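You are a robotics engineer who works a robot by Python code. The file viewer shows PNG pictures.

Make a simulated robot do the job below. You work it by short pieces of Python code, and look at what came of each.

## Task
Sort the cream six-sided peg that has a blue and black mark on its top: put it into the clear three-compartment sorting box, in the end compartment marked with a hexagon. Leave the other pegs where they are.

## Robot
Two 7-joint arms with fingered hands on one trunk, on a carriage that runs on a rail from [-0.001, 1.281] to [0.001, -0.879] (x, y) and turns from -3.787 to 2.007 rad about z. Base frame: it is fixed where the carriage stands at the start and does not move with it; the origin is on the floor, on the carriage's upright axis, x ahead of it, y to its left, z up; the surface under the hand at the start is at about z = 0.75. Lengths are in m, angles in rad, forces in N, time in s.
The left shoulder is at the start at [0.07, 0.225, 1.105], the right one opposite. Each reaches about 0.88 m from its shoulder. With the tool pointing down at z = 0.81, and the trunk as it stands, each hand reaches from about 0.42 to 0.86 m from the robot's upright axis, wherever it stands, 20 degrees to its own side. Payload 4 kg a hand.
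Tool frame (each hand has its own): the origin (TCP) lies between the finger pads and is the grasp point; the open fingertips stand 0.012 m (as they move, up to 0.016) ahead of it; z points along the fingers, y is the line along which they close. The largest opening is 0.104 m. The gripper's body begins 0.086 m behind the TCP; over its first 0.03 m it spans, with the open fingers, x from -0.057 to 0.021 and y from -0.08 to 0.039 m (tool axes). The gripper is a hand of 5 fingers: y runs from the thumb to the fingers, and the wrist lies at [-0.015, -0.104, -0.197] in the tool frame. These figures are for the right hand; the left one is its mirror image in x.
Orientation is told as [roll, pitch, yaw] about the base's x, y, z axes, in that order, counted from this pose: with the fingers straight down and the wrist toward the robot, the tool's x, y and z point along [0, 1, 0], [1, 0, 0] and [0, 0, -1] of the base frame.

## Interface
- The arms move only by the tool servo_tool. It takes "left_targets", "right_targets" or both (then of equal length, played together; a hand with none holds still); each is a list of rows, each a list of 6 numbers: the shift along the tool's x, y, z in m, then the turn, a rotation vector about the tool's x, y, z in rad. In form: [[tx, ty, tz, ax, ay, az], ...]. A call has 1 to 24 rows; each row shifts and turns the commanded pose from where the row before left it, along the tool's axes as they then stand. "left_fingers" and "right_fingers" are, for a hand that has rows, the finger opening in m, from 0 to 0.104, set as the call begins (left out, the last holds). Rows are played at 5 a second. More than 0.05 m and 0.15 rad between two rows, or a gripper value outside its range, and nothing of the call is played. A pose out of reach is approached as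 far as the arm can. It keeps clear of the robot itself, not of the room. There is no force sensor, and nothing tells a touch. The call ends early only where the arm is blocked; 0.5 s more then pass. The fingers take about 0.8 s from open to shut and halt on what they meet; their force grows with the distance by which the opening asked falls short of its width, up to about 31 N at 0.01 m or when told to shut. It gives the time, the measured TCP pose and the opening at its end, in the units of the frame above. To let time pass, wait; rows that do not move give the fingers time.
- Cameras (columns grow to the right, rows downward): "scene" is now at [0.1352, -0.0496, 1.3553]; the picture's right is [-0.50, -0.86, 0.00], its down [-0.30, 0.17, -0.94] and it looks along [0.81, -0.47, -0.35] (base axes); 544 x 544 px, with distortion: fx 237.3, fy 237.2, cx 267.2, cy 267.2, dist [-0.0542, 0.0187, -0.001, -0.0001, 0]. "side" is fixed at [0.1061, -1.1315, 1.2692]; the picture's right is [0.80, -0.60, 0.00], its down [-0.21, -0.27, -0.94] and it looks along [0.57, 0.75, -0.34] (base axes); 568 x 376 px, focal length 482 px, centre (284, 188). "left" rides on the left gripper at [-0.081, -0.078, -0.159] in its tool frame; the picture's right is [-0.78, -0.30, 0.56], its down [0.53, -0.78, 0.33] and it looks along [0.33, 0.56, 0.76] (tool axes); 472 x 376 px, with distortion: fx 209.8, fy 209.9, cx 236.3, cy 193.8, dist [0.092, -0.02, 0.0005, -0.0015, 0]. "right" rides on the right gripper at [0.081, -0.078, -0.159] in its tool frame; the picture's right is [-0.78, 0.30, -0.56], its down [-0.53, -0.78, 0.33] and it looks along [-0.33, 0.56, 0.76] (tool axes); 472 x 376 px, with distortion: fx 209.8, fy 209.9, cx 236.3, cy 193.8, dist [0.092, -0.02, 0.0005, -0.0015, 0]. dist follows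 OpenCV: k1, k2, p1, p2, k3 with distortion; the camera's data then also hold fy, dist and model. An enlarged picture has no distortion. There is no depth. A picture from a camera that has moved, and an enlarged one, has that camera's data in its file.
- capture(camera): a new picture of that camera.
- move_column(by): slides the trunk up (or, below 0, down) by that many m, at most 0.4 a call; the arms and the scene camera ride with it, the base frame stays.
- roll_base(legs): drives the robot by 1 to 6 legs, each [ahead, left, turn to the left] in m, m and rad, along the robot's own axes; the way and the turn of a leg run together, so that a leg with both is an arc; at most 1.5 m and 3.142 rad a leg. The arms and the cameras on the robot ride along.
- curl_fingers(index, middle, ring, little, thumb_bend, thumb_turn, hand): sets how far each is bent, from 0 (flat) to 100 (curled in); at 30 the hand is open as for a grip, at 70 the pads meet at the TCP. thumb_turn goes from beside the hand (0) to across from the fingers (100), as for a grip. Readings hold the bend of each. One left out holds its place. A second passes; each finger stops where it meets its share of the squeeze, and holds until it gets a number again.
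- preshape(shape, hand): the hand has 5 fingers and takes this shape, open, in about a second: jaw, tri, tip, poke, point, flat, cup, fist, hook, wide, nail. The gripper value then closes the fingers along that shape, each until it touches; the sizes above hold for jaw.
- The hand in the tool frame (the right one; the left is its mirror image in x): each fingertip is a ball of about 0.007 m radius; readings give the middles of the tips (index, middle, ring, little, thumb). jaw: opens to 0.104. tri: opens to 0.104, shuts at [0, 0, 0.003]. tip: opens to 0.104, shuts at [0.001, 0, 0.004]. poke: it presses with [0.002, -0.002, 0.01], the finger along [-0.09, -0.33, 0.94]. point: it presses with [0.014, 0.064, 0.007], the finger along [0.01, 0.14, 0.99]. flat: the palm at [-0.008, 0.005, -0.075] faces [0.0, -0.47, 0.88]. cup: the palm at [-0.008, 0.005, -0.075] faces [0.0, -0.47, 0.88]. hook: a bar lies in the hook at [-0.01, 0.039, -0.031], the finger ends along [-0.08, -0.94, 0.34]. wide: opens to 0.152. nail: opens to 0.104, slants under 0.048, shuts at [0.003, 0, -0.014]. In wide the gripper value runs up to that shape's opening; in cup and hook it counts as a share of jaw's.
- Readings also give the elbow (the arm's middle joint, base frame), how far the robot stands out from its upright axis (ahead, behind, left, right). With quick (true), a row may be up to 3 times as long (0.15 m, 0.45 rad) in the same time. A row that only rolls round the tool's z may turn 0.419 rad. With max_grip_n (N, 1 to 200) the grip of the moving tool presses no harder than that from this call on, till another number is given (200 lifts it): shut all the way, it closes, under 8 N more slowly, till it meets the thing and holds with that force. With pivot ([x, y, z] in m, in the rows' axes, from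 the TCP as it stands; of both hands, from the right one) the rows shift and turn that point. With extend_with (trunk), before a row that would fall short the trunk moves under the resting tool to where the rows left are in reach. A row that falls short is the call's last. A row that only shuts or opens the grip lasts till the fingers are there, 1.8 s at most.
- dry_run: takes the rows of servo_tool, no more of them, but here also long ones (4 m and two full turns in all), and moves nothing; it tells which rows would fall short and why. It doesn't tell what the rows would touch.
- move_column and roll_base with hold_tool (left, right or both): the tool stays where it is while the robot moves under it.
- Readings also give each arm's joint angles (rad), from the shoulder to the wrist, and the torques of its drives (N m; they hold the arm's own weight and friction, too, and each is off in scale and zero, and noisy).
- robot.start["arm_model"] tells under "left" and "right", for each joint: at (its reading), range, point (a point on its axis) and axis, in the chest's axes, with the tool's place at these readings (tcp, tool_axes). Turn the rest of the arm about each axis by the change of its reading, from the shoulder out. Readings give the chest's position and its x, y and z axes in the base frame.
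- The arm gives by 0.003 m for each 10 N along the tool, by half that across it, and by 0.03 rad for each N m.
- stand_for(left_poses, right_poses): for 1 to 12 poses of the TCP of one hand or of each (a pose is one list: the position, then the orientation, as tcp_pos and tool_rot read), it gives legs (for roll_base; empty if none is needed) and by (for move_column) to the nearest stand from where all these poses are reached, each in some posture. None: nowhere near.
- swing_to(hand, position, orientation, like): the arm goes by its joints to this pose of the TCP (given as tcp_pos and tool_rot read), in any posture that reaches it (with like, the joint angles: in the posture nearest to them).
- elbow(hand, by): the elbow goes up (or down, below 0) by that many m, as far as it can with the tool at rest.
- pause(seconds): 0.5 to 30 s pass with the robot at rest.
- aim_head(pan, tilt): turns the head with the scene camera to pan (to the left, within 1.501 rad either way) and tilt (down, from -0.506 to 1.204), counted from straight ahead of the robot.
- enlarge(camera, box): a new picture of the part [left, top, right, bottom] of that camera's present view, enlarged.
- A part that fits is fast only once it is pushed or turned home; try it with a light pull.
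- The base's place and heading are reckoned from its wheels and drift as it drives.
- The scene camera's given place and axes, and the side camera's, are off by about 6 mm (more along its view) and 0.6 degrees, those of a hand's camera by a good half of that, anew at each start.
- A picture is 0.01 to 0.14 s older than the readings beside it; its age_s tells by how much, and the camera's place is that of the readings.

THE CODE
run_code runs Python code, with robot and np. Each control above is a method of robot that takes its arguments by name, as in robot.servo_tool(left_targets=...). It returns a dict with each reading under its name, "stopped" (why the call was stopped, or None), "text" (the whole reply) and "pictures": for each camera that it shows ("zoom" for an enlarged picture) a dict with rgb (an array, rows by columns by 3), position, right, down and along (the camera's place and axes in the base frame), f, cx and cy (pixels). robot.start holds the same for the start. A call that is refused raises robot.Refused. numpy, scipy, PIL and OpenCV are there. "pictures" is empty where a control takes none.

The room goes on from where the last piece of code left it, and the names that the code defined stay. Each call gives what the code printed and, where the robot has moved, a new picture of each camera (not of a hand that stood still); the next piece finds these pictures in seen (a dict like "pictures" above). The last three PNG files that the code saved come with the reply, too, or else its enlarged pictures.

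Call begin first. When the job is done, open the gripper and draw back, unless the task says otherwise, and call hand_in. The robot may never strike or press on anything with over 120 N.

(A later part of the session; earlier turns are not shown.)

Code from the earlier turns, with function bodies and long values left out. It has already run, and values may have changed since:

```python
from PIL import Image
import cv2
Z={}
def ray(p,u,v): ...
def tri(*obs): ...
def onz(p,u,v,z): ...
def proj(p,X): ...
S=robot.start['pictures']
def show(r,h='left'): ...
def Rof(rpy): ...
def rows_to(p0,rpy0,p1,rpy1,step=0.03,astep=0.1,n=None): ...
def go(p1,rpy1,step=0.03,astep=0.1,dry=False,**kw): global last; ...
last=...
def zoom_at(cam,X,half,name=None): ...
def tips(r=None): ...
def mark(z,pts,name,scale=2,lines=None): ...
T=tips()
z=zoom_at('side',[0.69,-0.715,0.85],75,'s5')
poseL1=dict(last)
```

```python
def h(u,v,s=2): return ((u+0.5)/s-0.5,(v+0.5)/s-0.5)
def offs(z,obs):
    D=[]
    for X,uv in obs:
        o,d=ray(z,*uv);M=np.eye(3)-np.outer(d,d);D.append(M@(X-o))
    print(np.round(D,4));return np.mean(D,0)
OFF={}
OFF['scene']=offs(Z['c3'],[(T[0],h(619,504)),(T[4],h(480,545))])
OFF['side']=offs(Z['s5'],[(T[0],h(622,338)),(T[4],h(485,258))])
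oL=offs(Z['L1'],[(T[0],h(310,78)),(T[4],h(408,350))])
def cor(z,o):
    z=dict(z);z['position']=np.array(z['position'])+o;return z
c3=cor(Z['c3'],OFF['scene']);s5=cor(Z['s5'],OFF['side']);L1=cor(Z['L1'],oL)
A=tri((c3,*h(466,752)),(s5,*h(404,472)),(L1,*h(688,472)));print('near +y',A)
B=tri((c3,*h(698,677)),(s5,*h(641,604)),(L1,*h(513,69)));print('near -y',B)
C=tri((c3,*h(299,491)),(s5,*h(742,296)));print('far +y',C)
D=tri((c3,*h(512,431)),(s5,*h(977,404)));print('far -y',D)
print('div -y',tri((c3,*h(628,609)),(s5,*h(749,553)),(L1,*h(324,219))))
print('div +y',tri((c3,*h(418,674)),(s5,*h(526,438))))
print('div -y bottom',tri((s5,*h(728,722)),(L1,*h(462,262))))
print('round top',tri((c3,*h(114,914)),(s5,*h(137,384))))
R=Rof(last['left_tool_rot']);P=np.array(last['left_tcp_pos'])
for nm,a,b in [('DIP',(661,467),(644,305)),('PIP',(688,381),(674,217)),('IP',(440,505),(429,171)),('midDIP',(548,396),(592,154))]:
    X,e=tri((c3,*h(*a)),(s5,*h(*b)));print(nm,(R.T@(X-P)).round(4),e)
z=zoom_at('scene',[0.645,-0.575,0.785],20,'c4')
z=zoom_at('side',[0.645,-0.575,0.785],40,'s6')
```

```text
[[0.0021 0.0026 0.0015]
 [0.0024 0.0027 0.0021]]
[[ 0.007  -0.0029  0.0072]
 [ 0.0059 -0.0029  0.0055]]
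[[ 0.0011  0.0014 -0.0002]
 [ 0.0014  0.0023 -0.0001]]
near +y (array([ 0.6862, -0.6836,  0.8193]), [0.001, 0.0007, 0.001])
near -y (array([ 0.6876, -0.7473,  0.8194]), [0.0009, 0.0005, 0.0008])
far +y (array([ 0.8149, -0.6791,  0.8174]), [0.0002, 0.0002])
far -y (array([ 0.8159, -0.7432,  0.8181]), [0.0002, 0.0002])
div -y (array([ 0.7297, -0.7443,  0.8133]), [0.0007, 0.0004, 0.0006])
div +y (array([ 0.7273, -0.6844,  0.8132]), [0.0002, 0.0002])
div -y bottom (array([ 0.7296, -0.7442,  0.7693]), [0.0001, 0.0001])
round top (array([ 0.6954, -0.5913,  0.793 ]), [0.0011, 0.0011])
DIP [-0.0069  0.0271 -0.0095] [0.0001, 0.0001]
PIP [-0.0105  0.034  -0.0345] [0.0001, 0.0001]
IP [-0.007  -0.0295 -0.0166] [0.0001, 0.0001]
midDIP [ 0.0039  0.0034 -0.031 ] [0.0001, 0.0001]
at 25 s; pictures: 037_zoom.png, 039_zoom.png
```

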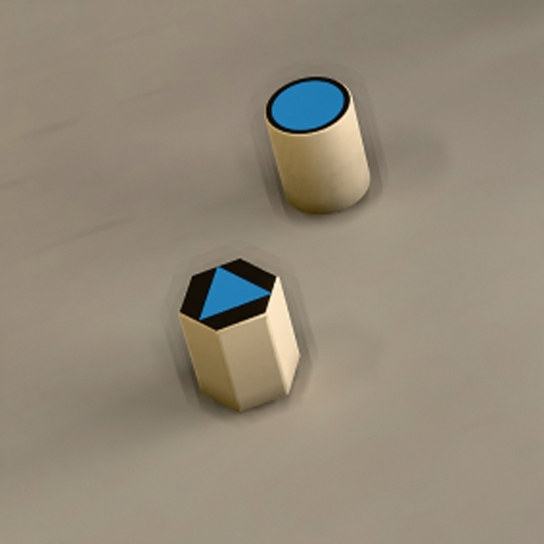

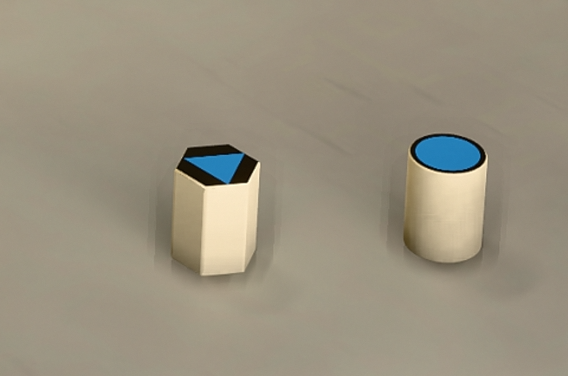

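```python
c4=cor(Z['c4'],OFF['scene']);s6=cor(Z['s6'],OFF['side'])
sv=[(175,168),(188,147),(230,145),(260,162),(247,182),(205,185)]
cv_=[(181,313),(192,275),(240,259),(278,277),(267,315),(218,330)]
cen=tri((c4,*np.mean(cv_,0)),(s6,*np.mean(sv,0)));print(cen)
zt=cen[0][2]
for z,vs in ((c4,cv_),(s6,sv)):
    V=np.array([onz(z,u,v,zt) for u,v in vs]);d=V-V.mean(0)
    print(V.mean(0).round(4),np.degrees(np.arctan2(d[:,1],d[:,0])).round(0),np.linalg.norm(d,axis=1).round(4))
print('top f',tri((c4,218,330),(s6,205,185)),'bottom f',tri((c4,240,411),(s6,202,275)))
go([0.66,-0.62,0.88],[0,0,-1.2],left_fingers=0.04)
go([cen[0][0],cen[0][1],0.83],[0,0,-1.047],step=0.02)
last=robot.pause(seconds=0.5);show(last)
T=tips()
z=zoom_at('scene',[0.645,-0.565,0.81],30,'c5');mark(cor(z,OFF['scene']),T[[0,4]],'a.png')
z=zoom_at('side',[0.645,-0.565,0.81],55,'s7');mark(cor(z,OFF['side']),T[[0,4]],'b.png')
z=zoom_at('left',[0.645,-0.565,0.81],60,'L2')
Rl1=Rof(poseL1['left_tool_rot']);oLt=Rl1.T@oL
def corL(z,r=None): return cor(z,Rof((r or last)['left_tool_rot'])@oLt)
mark(corL(z),list(T[[0,4]])+[cen[0]],'c.png')
```

```text
(array([ 0.6421, -0.5596,  0.793 ]), [0.0016, 0.0016])
[ 0.6399 -0.5594  0.793 ] [  95.   33.  -26.  -87. -148.  153.] [0.0112 0.0115 0.011  0.0113 0.0116 0.0107]
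[ 0.6446 -0.5582  0.793 ] [ 151.   92.   30.  -30.  -87. -150.] [0.0114 0.0112 0.0106 0.0114 0.011  0.0106]
top f (array([ 0.6416, -0.5552,  0.7845]), [0.0021, 0.0021]) bottom f (array([ 0.6415, -0.5551,  0.7568]), [0.0021, 0.0021])
t : 28.3
stopped : None
left_tcp_pos : [0.6437, -0.5594, 0.8299]
left_tool_rot : [0.001, -0.005, -1.056]
left_grip_width : 0.0375
left_bend : [54.0, 93.0, 95.0, 96.0, 56.0, 100.0]
left_fingertips : [[0.0008, 0.0264, 0.0044], [0.0089, -0.0045, -0.0476], [0.0247, -0.007, -0.0545], [0.0349, -0.0081, -0.0621], [-0.0003, -0.0283, 0.0024]]
left_joint angles : [1.155, 1.836, -1.47, 2.019, 1.34, -0.62, 0.307]
left_joint torques : [2.45, 4.22, 8.26, 2.4, -0.11, 0.6, 0.04]
left_elbow : [0.4867, -0.1777, 1.1283]
robot x, y, heading : [0.001, -0.4547, -1.048]
chest position : [0.0004, -0.4525, 1.0992]
at 28 s; pictures: scene, left, side, a.png, b.png, c.png
```

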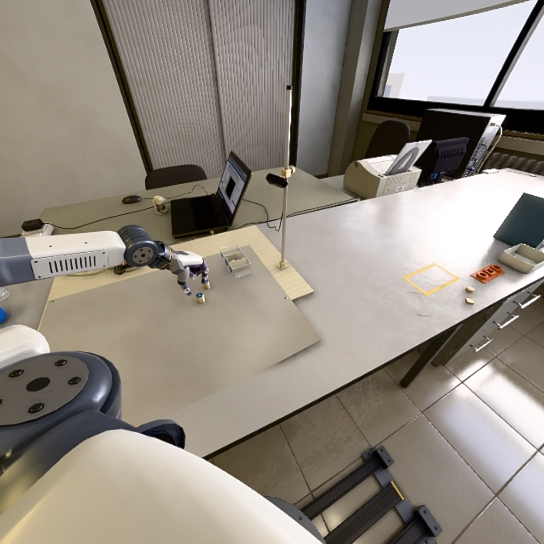

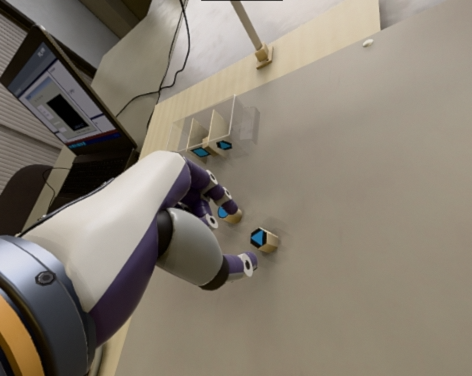

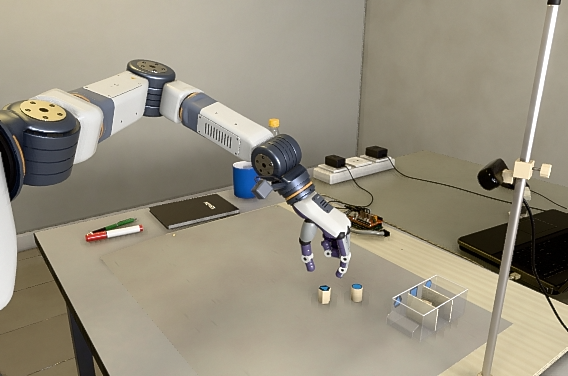

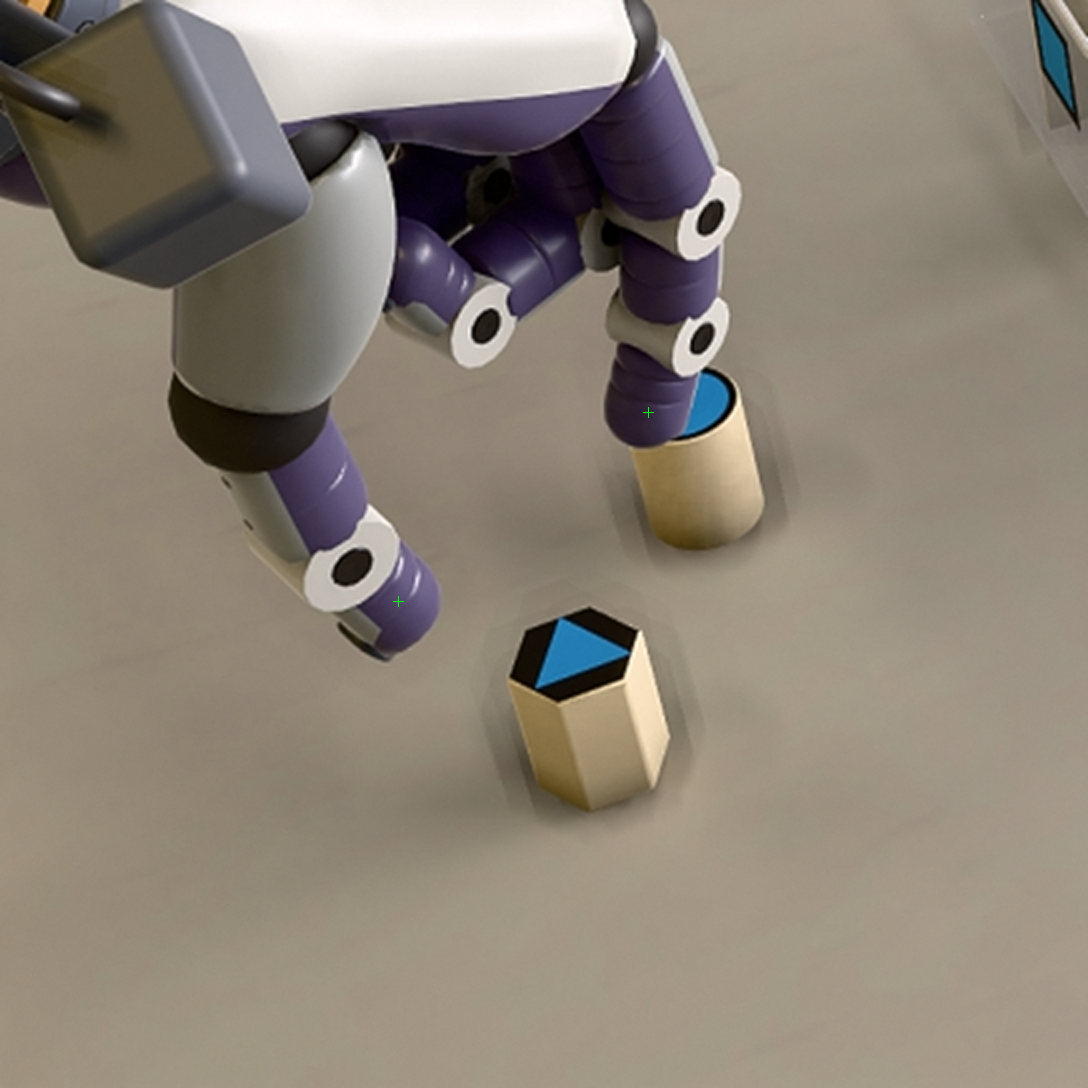

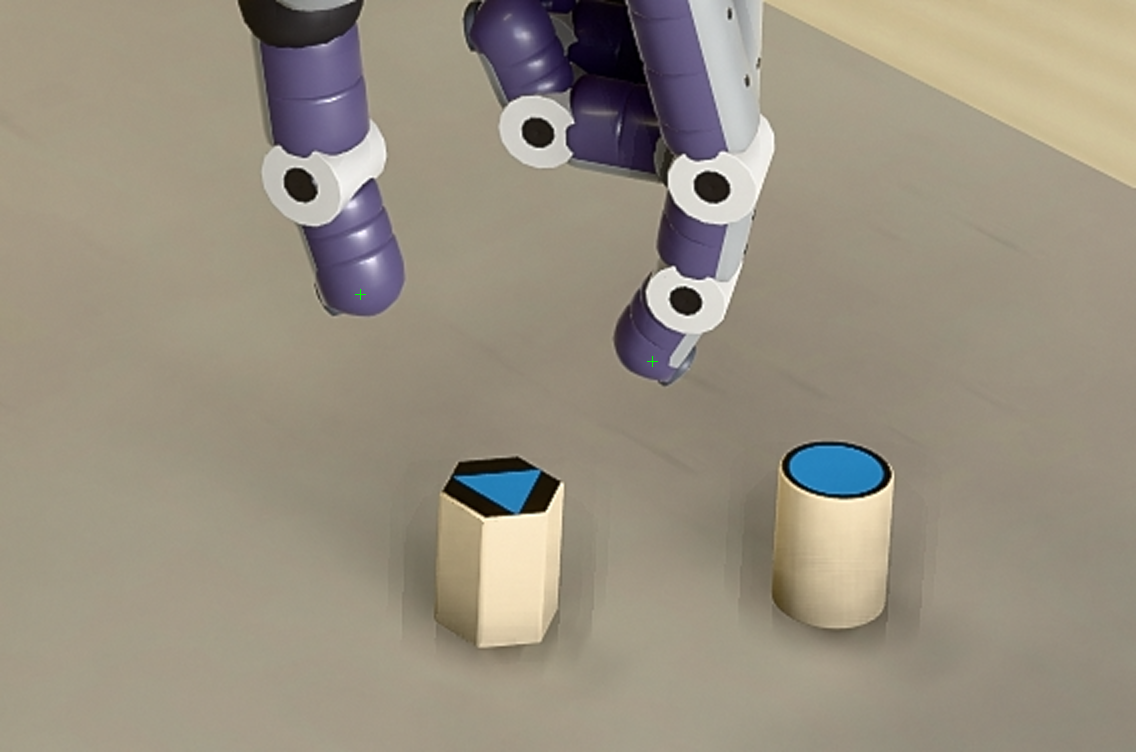

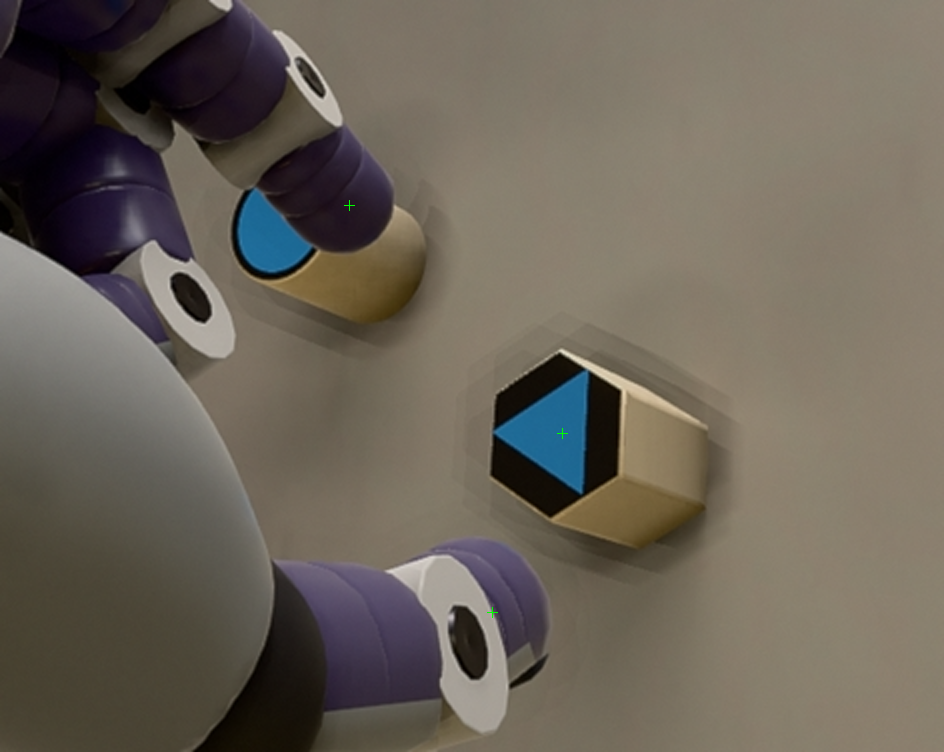

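```python
o1=offs(Z['c5'],[(T[0],h(648,405)),(T[4],h(395,607))])
o2=offs(Z['s7'],[(T[0],h(654,342)),(T[4],h(360,274))])
o3=offs(Z['L2'],[(T[0],h(345,203)),(T[4],h(485,600))])
a,b,c=cor(Z['c5'],o1),cor(Z['s7'],o2),cor(Z['L2'],o3)
pg=tri((a,*h(575,654)),(b,*h(502,487)),(c,*h(557,433)));print(pg)
print(tri((a,*h(575,654)),(b,*h(502,487))),tri((b,*h(502,487)),(c,*h(557,433))))
V=np.array([onz(c,*h(u,v),pg[0][2]) for u,v in [(560,351),(623,391),(619,476),(551,518),(490,475),(495,395)]]);d=V-V.mean(0)
print(V.mean(0).round(4),np.degrees(np.arctan2(d[:,1],d[:,0])).round(0),np.linalg.norm(d,axis=1).round(4))
print('corner top',tri((a,*h(625,681)),(b,*h(484,518)),(c,*h(623,391))),'bottom',tri((a,*h(654,789)),(b,*h(478,647)),(c,*h(708,427))))
R=Rof(last['left_tool_rot']);P=np.array(last['left_tcp_pos']);print(R.T@(pg[0]-P))
```

```text
[[0.0012 0.003  0.0011]
 [0.0025 0.002  0.0026]]
[[ 0.0058 -0.0033  0.003 ]
 [ 0.0061 -0.0033  0.0027]]
[[-0.      0.0023 -0.0008]
 [-0.0006  0.0033 -0.0005]]
(array([ 0.6433, -0.5596,  0.7903]), [0.0004, 0.0002, 0.0004])
(array([ 0.6427, -0.5599,  0.7906]), [0.0, 0.0]) (array([ 0.6434, -0.5593,  0.7902]), [0.0002, 0.0002])
[ 0.6438 -0.5593  0.7903] [ -88. -148.  153.   93.   32.  -26.] [0.0112 0.0112 0.0112 0.011  0.0112 0.0111]
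corner top (array([ 0.6338, -0.5655,  0.7902]), [0.0007, 0.0003, 0.0006]) bottom (array([ 0.6334, -0.5656,  0.7635]), [0.0008, 0.0004, 0.0007])
[-0.00048623 -0.00022086  0.03959892]
at 28 s; pictures: none, as the robot has not moved
```

```python
go([0.6436,-0.5595,0.7885],[0,0,-1.005],step=0.008)
last=robot.pause(seconds=0.5);show(last)
def look(X,tag,hs=(30,55,60),extra=[],lines=None):
    T=tips()
    z=zoom_at('scene',X,hs[0],'c'+tag);mark(cor(z,o1),list(T[[0,4]])+extra,'a.png',lines=lines)
    z=zoom_at('side',X,hs[1],'s'+tag);mark(cor(z,o2),list(T[[0,4]])+extra,'b.png',lines=lines)
    z=zoom_at('left',X,hs[2],'L'+tag);mark(corL(z),list(T[[0,4]])+extra,'c.png',lines=lines)
    return T
T=look([0.6436,-0.5595,0.79],'_g',extra=[pg[0]])
```

```text
t : 30.4
stopped : None
left_tcp_pos : [0.6448, -0.5597, 0.7905]
left_tool_rot : [0.006, 0.001, -0.998]
left_grip_width : 0.0375
left_bend : [54.0, 93.0, 95.0, 96.0, 56.0, 100.0]
left_fingertips : [[0.0008, 0.0264, 0.0044], [0.0089, -0.0045, -0.0476], [0.0247, -0.007, -0.0545], [0.0349, -0.0081, -0.0621], [-0.0003, -0.0283, 0.0024]]
left_joint angles : [1.107, 1.773, -1.56, 1.993, 1.11, -0.531, 0.543]
left_joint torques : [4.32, 6.44, 7.86, 2.95, -0.15, 0.69, 0.03]
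left_elbow : [0.5031, -0.1954, 1.1258]
robot x, y, heading : [0.001, -0.4547, -1.048]
chest position : [-0.0007, -0.4524, 1.1046]
at 30 s; pictures: scene, left, side, a.png, b.png, c.png
```

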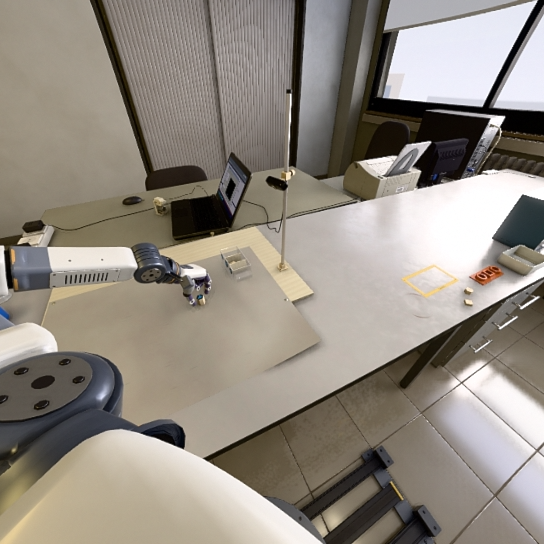

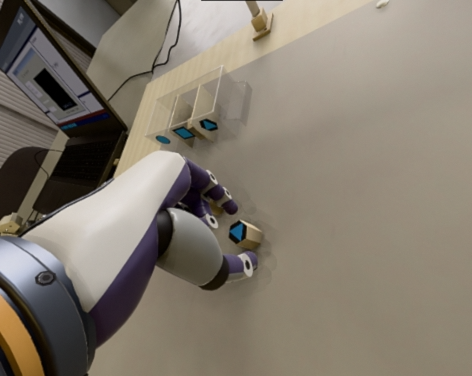

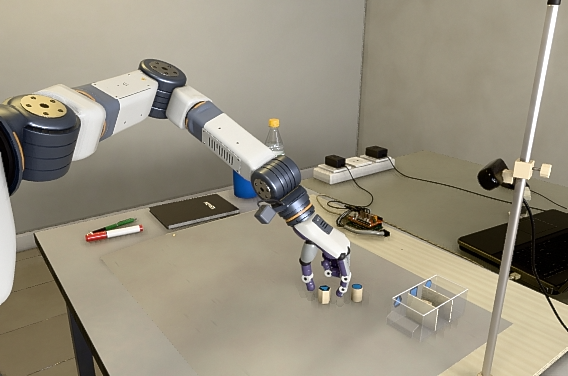

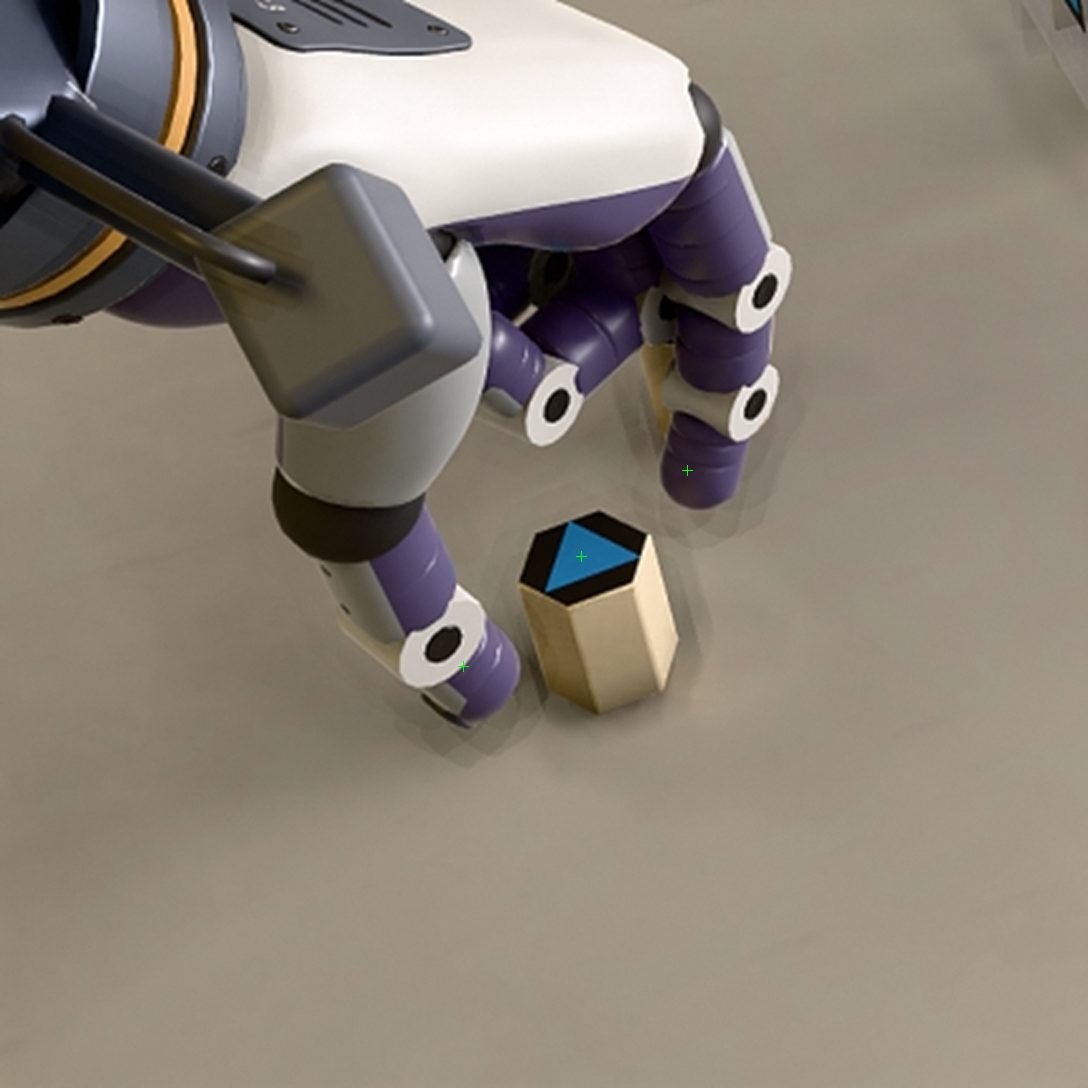

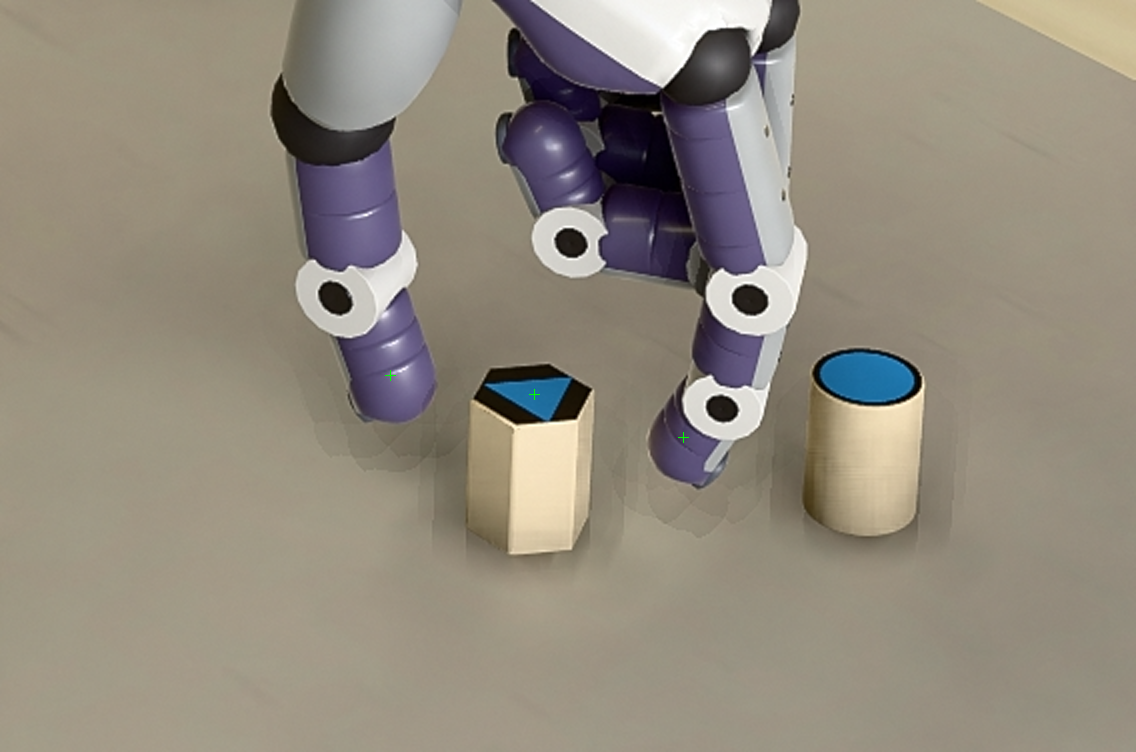

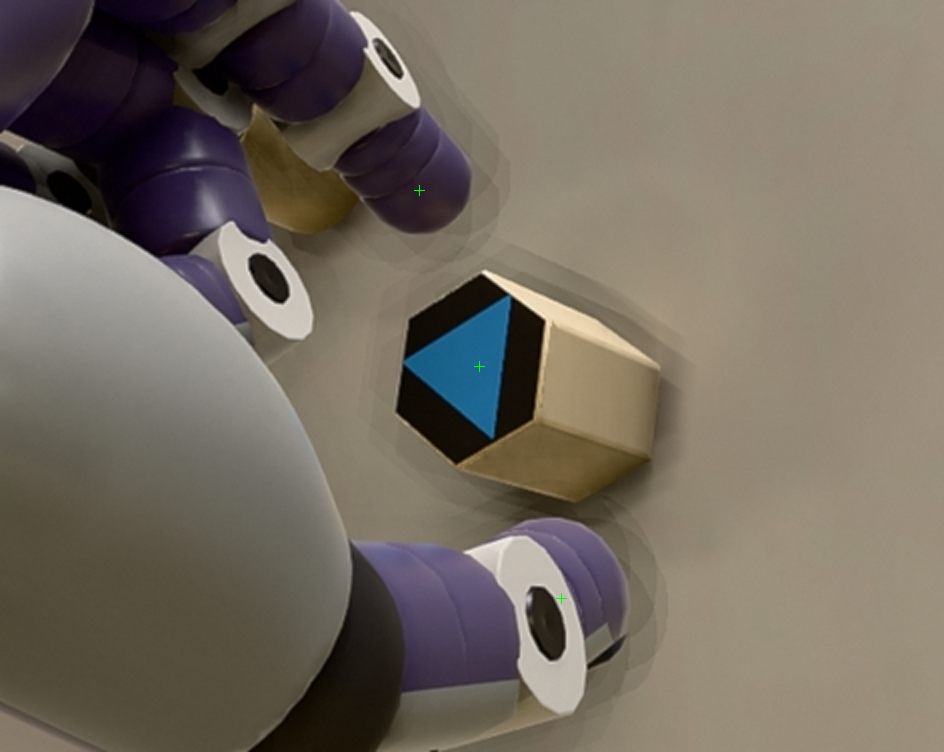

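```python
a,b=cor(Z['c_g'],o1),cor(Z['s_g'],o2)
ti=tri((a,*h(701,470)),(b,*h(686,447)));tt=tri((a,*h(474,676)),(b,*h(391,380)));pp=tri((a,*h(584,558)),(b,*h(532,394)))
print(ti,tt,pp)
R=Rof(last['left_tool_rot']);print('tips rel peg top, tool axes',R.T@(ti[0]-pp[0]),R.T@(tt[0]-pp[0]))
```

```text
(array([ 0.6585, -0.5838,  0.7859]), [0.0003, 0.0003]) (array([ 0.6278, -0.5374,  0.7875]), [0.0007, 0.0007]) (array([ 0.6423, -0.56  ,  0.7908]), [0.0001, 0.0001])
tips rel peg top, tool axes [0.00068583 0.02878628 0.00487542] [ 4.32439161e-05 -2.68482416e-02  3.32716925e-03]
at 30 s; pictures: none, as the robot has not moved
```

```python
last=robot.servo_tool(left_targets=[[0,-0.002,0.0015,0,0,0],[0]*6])
print(last['left_tcp_pos'])
last=robot.servo_tool(left_targets=[[0]*6],left_fingers=0.0,max_grip_n=6)
last=robot.pause(seconds=0.7);show(last)
T=look([0.6436,-0.5595,0.79],'_g2',extra=[pg[0]])
```

```text
[0.644, -0.56, 0.789]
t : 33.3
stopped : None
left_tcp_pos : [0.644, -0.5599, 0.7889]
left_tool_rot : [0.006, 0.001, -0.998]
left_grip_width : 0.0147
left_bend : [63.0, 100.0, 100.0, 100.0, 65.0, 100.0]
left_fingertips : [[-0.0018, 0.0146, 0.0045], [0.0089, -0.002, -0.0577], [0.025, -0.0073, -0.0638], [0.0367, -0.0056, -0.0702], [0.0, -0.0148, 0.0027]]
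left_joint angles : [1.105, 1.777, -1.566, 1.995, 1.107, -0.524, 0.545]
left_joint torques : [4.29, 6.2, 8.01, 3.61, -0.16, 0.6, 0.06]
left_elbow : [0.4999, -0.1916, 1.1255]
robot x, y, heading : [0.001, -0.4547, -1.048]
chest position : [-0.0007, -0.4524, 1.1046]
at 33 s; pictures: scene, left, side, a.png, b.png, c.png
```

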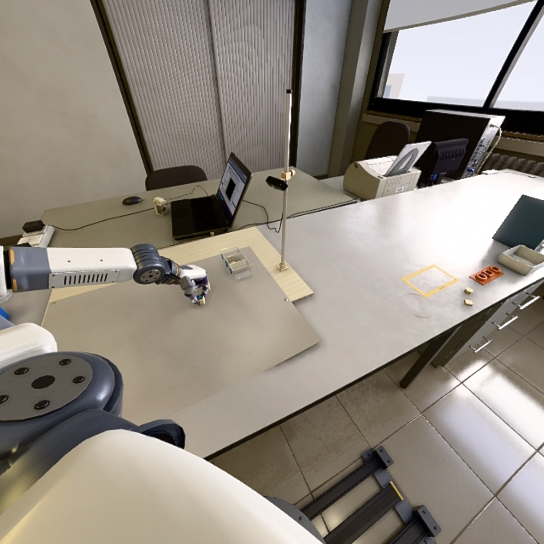

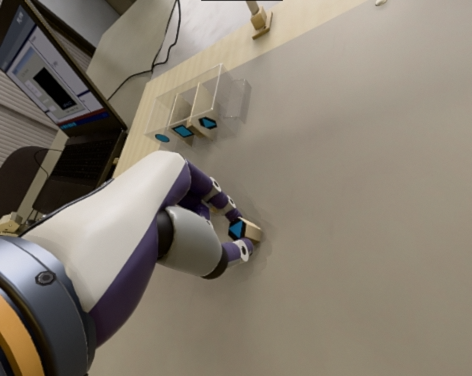

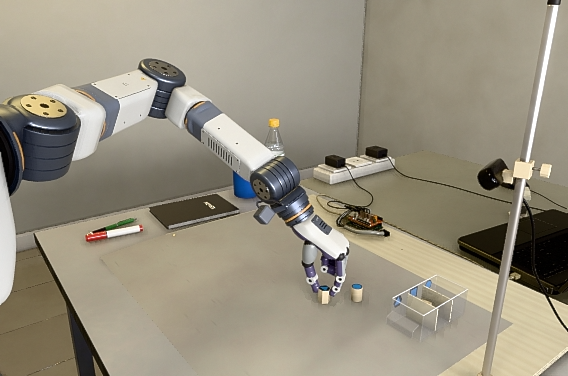

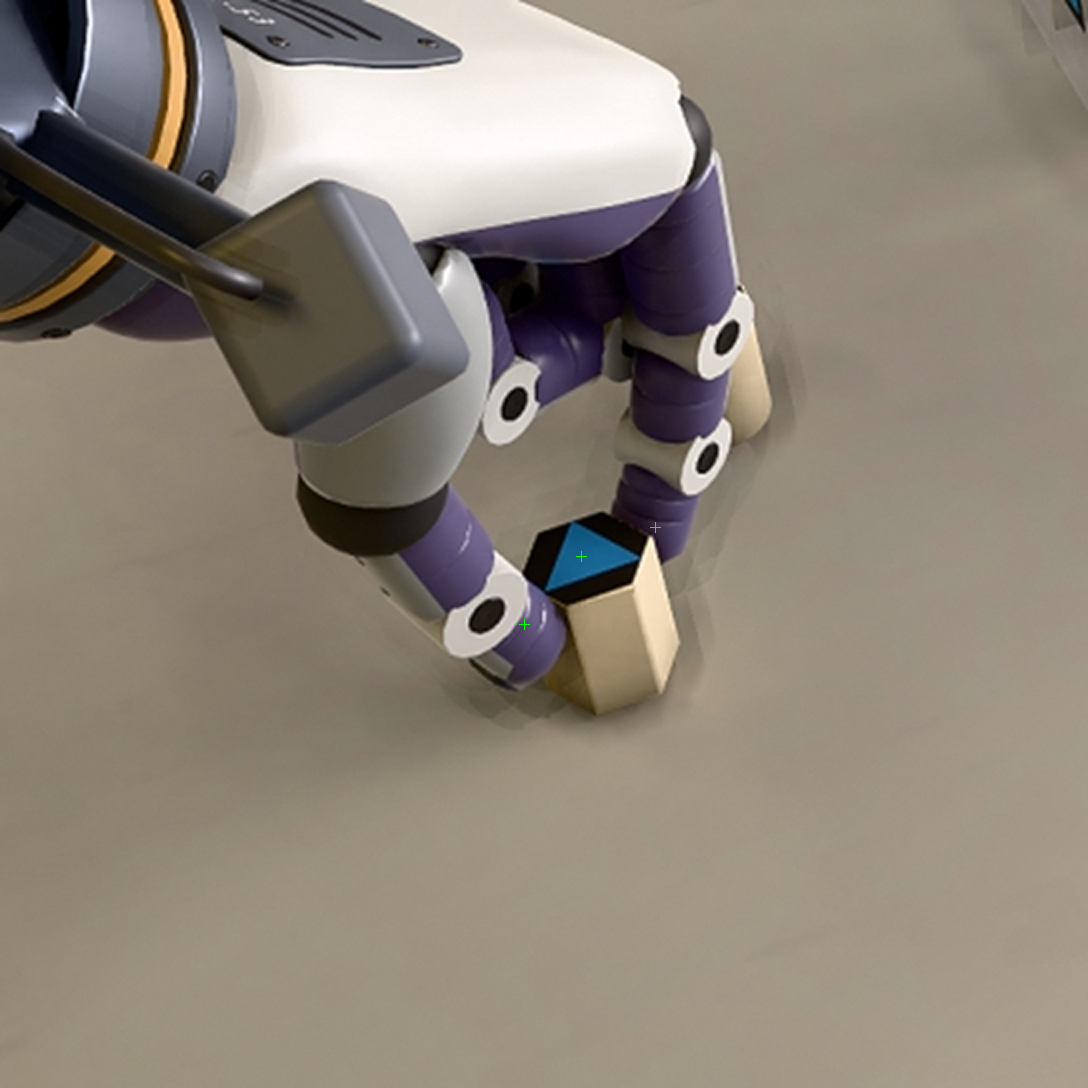

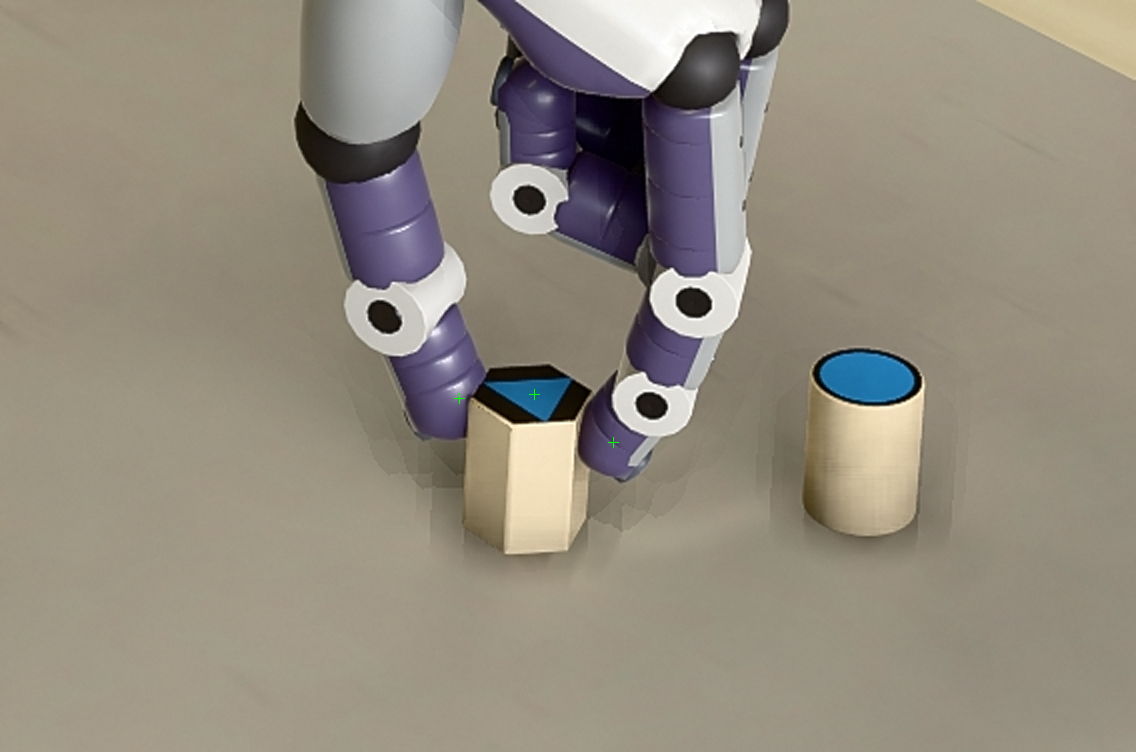

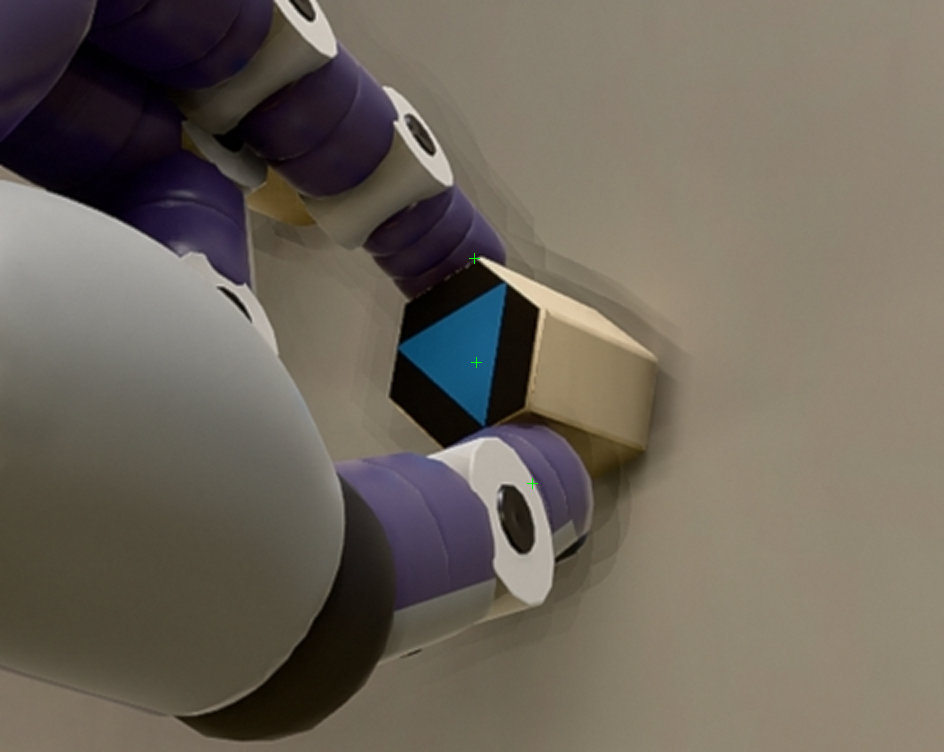

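```python
last=robot.servo_tool(left_targets=[[0,0,-0.003,0,0,0]]*2+[[0,0,-0.006,0,0,0]]*3)
last=robot.pause(seconds=0.5);show(last)
T=look(last['left_tcp_pos'],'_l')
```

```text
t : 35.3
stopped : None
left_tcp_pos : [0.6433, -0.5594, 0.8135]
left_tool_rot : [0.006, 0.001, -0.998]
left_grip_width : 0.0147
left_bend : [63.0, 100.0, 100.0, 100.0, 65.0, 100.0]
left_fingertips : [[-0.0018, 0.0146, 0.0045], [0.0075, -0.0027, -0.0591], [0.0252, -0.0046, -0.0649], [0.0369, -0.0064, -0.0708], [0.0, -0.0148, 0.0027]]
left_joint angles : [1.115, 1.805, -1.506, 2.018, 1.185, -0.579, 0.485]
left_joint torques : [3.81, 5.76, 7.78, 2.53, -0.14, 0.61, 0.15]
left_elbow : [0.4931, -0.1861, 1.1323]
robot x, y, heading : [0.001, -0.4547, -1.048]
chest position : [-0.0007, -0.4525, 1.1046]
at 35 s; pictures: scene, left, side, a.png, b.png, c.png
```

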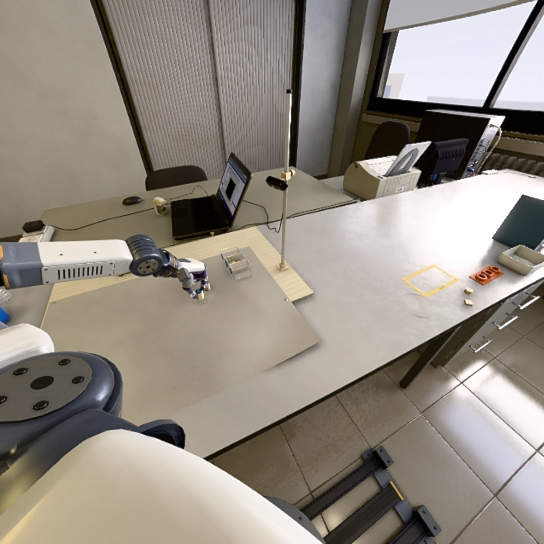

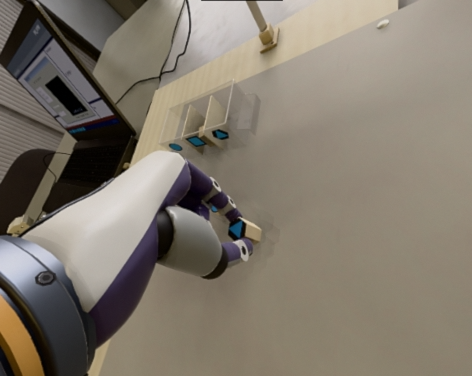

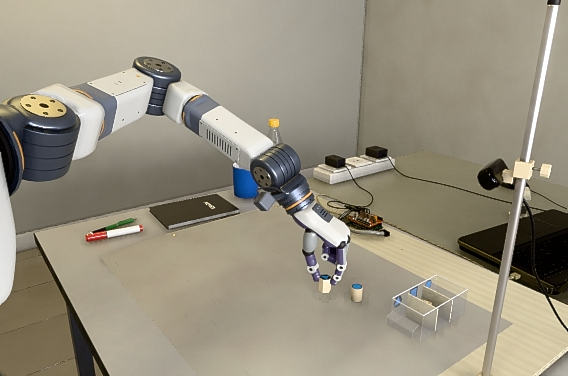

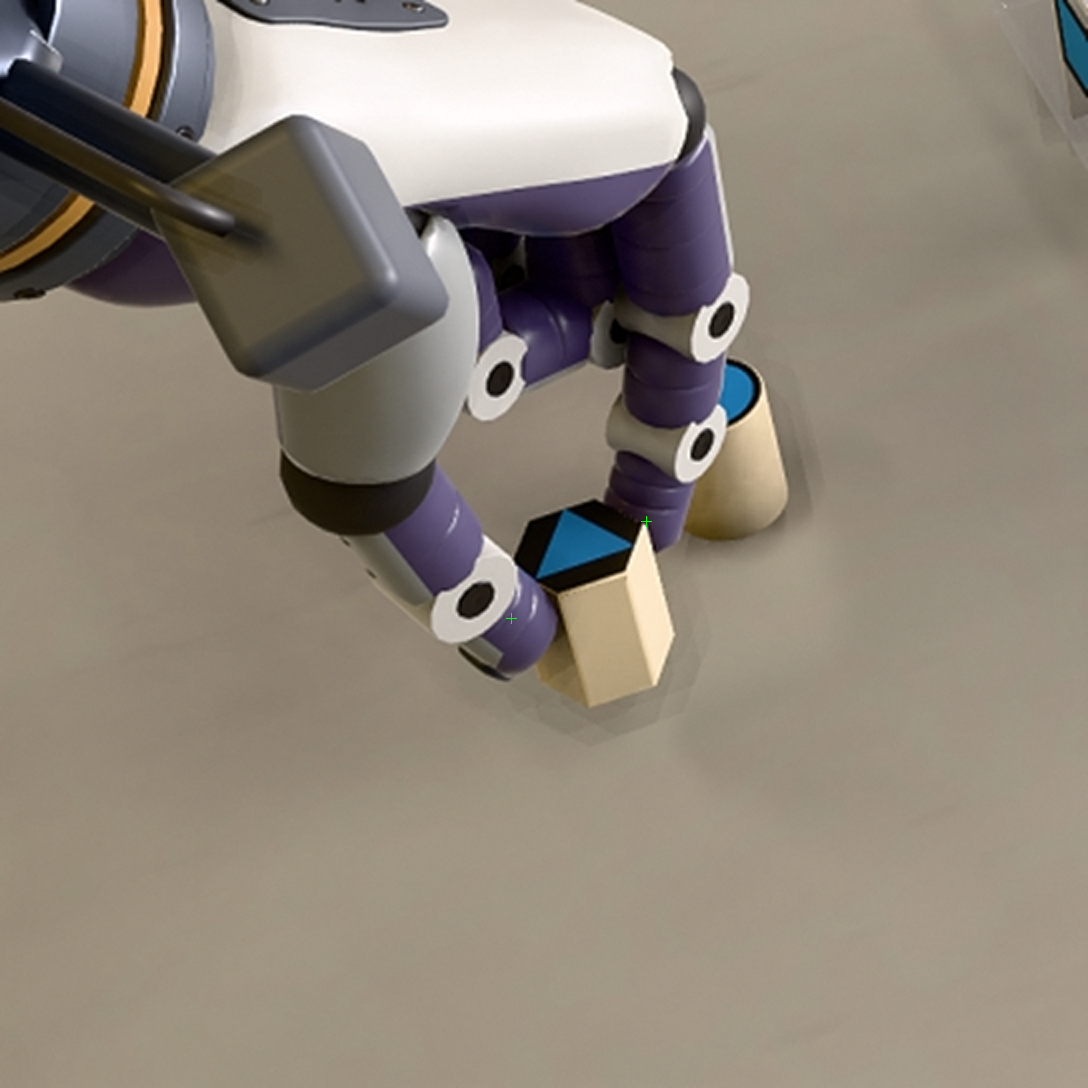

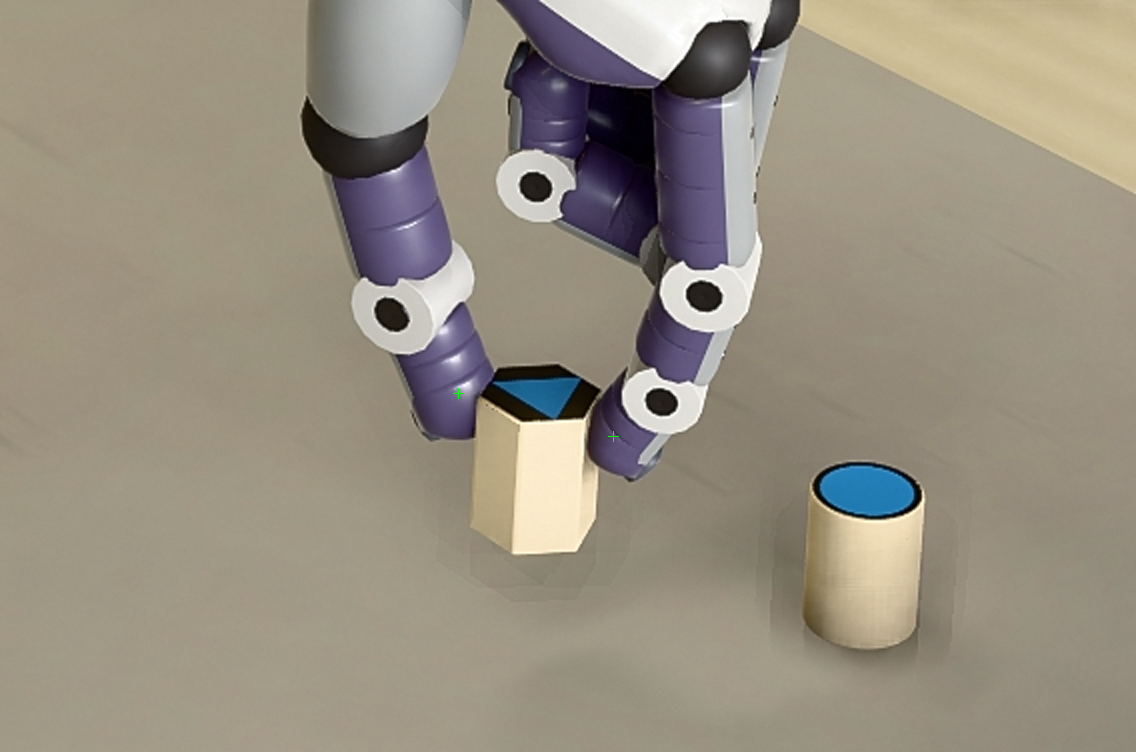

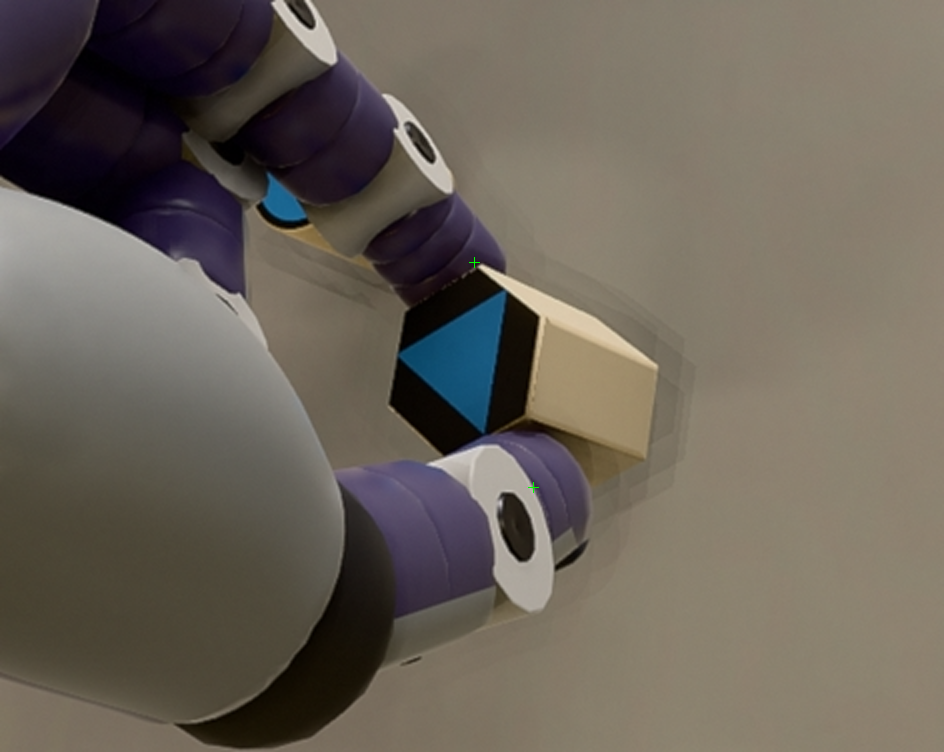

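```python
go([0.6433,-0.5594,0.875],[0,0,-1.0],step=0.012)
go([0.7075,-0.715,0.875],[0,0,-1.27],step=0.015,astep=0.05)
go([0.7075,-0.715,0.856],[0,0,-1.27],step=0.008)
last=robot.pause(seconds=0.5);show(last)
# clearance of opened fingers to the compartment's walls
def clear(th,dz,dx=0,dy=0):
    segs=[((0,0.019,0.004),(0,0.0275,-0.0095),0.0078),((0,0.0275,-0.0095),(0,0.034,-0.0345),0.008),((0,-0.019,0.0035),(0,-0.030,-0.0166),0.0088)]
    R=Rof([0,0,-np.pi/2+th]);m=1
    for a,b,r in segs:
        P=(np.linspace(a,b,15))@R.T+[dx,dy,dz]
        for g,top in ((0.030-P[:,1],0),(0.030+P[:,1],0),(0.0195+P[:,0],0),(0.0195-P[:,0],-0.006)):
            up=np.maximum(P[:,2]-top,0)
            d=np.where(g>0,np.hypot(g,up),np.where(up>0,up,g))-r
            m=min(m,d.min())
    return m
for th in (0,0.15,0.27,0.35,0.45):
    print(th,[(dz,round(clear(th,dz)*1000,1)) for dz in (0.006,0.004,0.002,0,-0.002,-0.004)])
rim=[(A[0],B[0]),(B[0],D[0]),(D[0],C[0]),(C[0],A[0])]
T=look([0.7075,-0.715,0.825],'_h',hs=(30,60,60),lines=rim)
```

```text
t : 41.5
stopped : None
left_tcp_pos : [0.7078, -0.7139, 0.8541]
left_tool_rot : [0.007, 0.004, -1.266]
left_grip_width : 0.0167
left_bend : [64.0, 100.0, 100.0, 100.0, 64.0, 100.0]
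left_fingertips : [[-0.0018, 0.0146, 0.0045], [0.0075, -0.0027, -0.0591], [0.0252, -0.0046, -0.0649], [0.0369, -0.0064, -0.0708], [-0.0009, -0.016, 0.0023]]
left_joint angles : [1.197, 1.332, -1.272, 1.508, 1.525, -0.859, -0.072]
left_joint torques : [11.46, 3.95, 8.31, 3.81, 0.02, 0.63, 0.06]
left_elbow : [0.5599, -0.3196, 1.0776]
robot x, y, heading : [0.001, -0.4547, -1.048]
chest position : [0.0005, -0.453, 1.1074]
0 [(0.006, np.float64(2.1)), (0.004, np.float64(1.1)), (0.002, np.float64(0.1)), (0, np.float64(-0.8)), (-0.002, np.float64(-1.8)), (-0.004, np.float64(-2.8))]
0.15 [(0.006, np.float64(2.3)), (0.004, np.float64(1.3)), (0.002, np.float64(0.3)), (0, np.float64(-0.6)), (-0.002, np.float64(-1.5)), (-0.004, np.float64(-2.5))]
0.27 [(0.006, np.float64(2.7)), (0.004, np.float64(1.8)), (0.002, np.float64(0.8)), (0, np.float64(-0.1)), (-0.002, np.float64(-1.0)), (-0.004, np.float64(-1.9))]
0.35 [(0.006, np.float64(3.2)), (0.004, np.float64(2.2)), (0.002, np.float64(1.3)), (0, np.float64(0.4)), (-0.002, np.float64(-0.5)), (-0.004, np.float64(-1.4))]
0.45 [(0.006, np.float64(2.7)), (0.004, np.float64(2.3)), (0.002, np.float64(1.8)), (0, np.float64(1.2)), (-0.002, np.float64(0.4)), (-0.004, np.float64(-0.5))]
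at 41 s; pictures: scene, left, side, a.png, b.png, c.png
```

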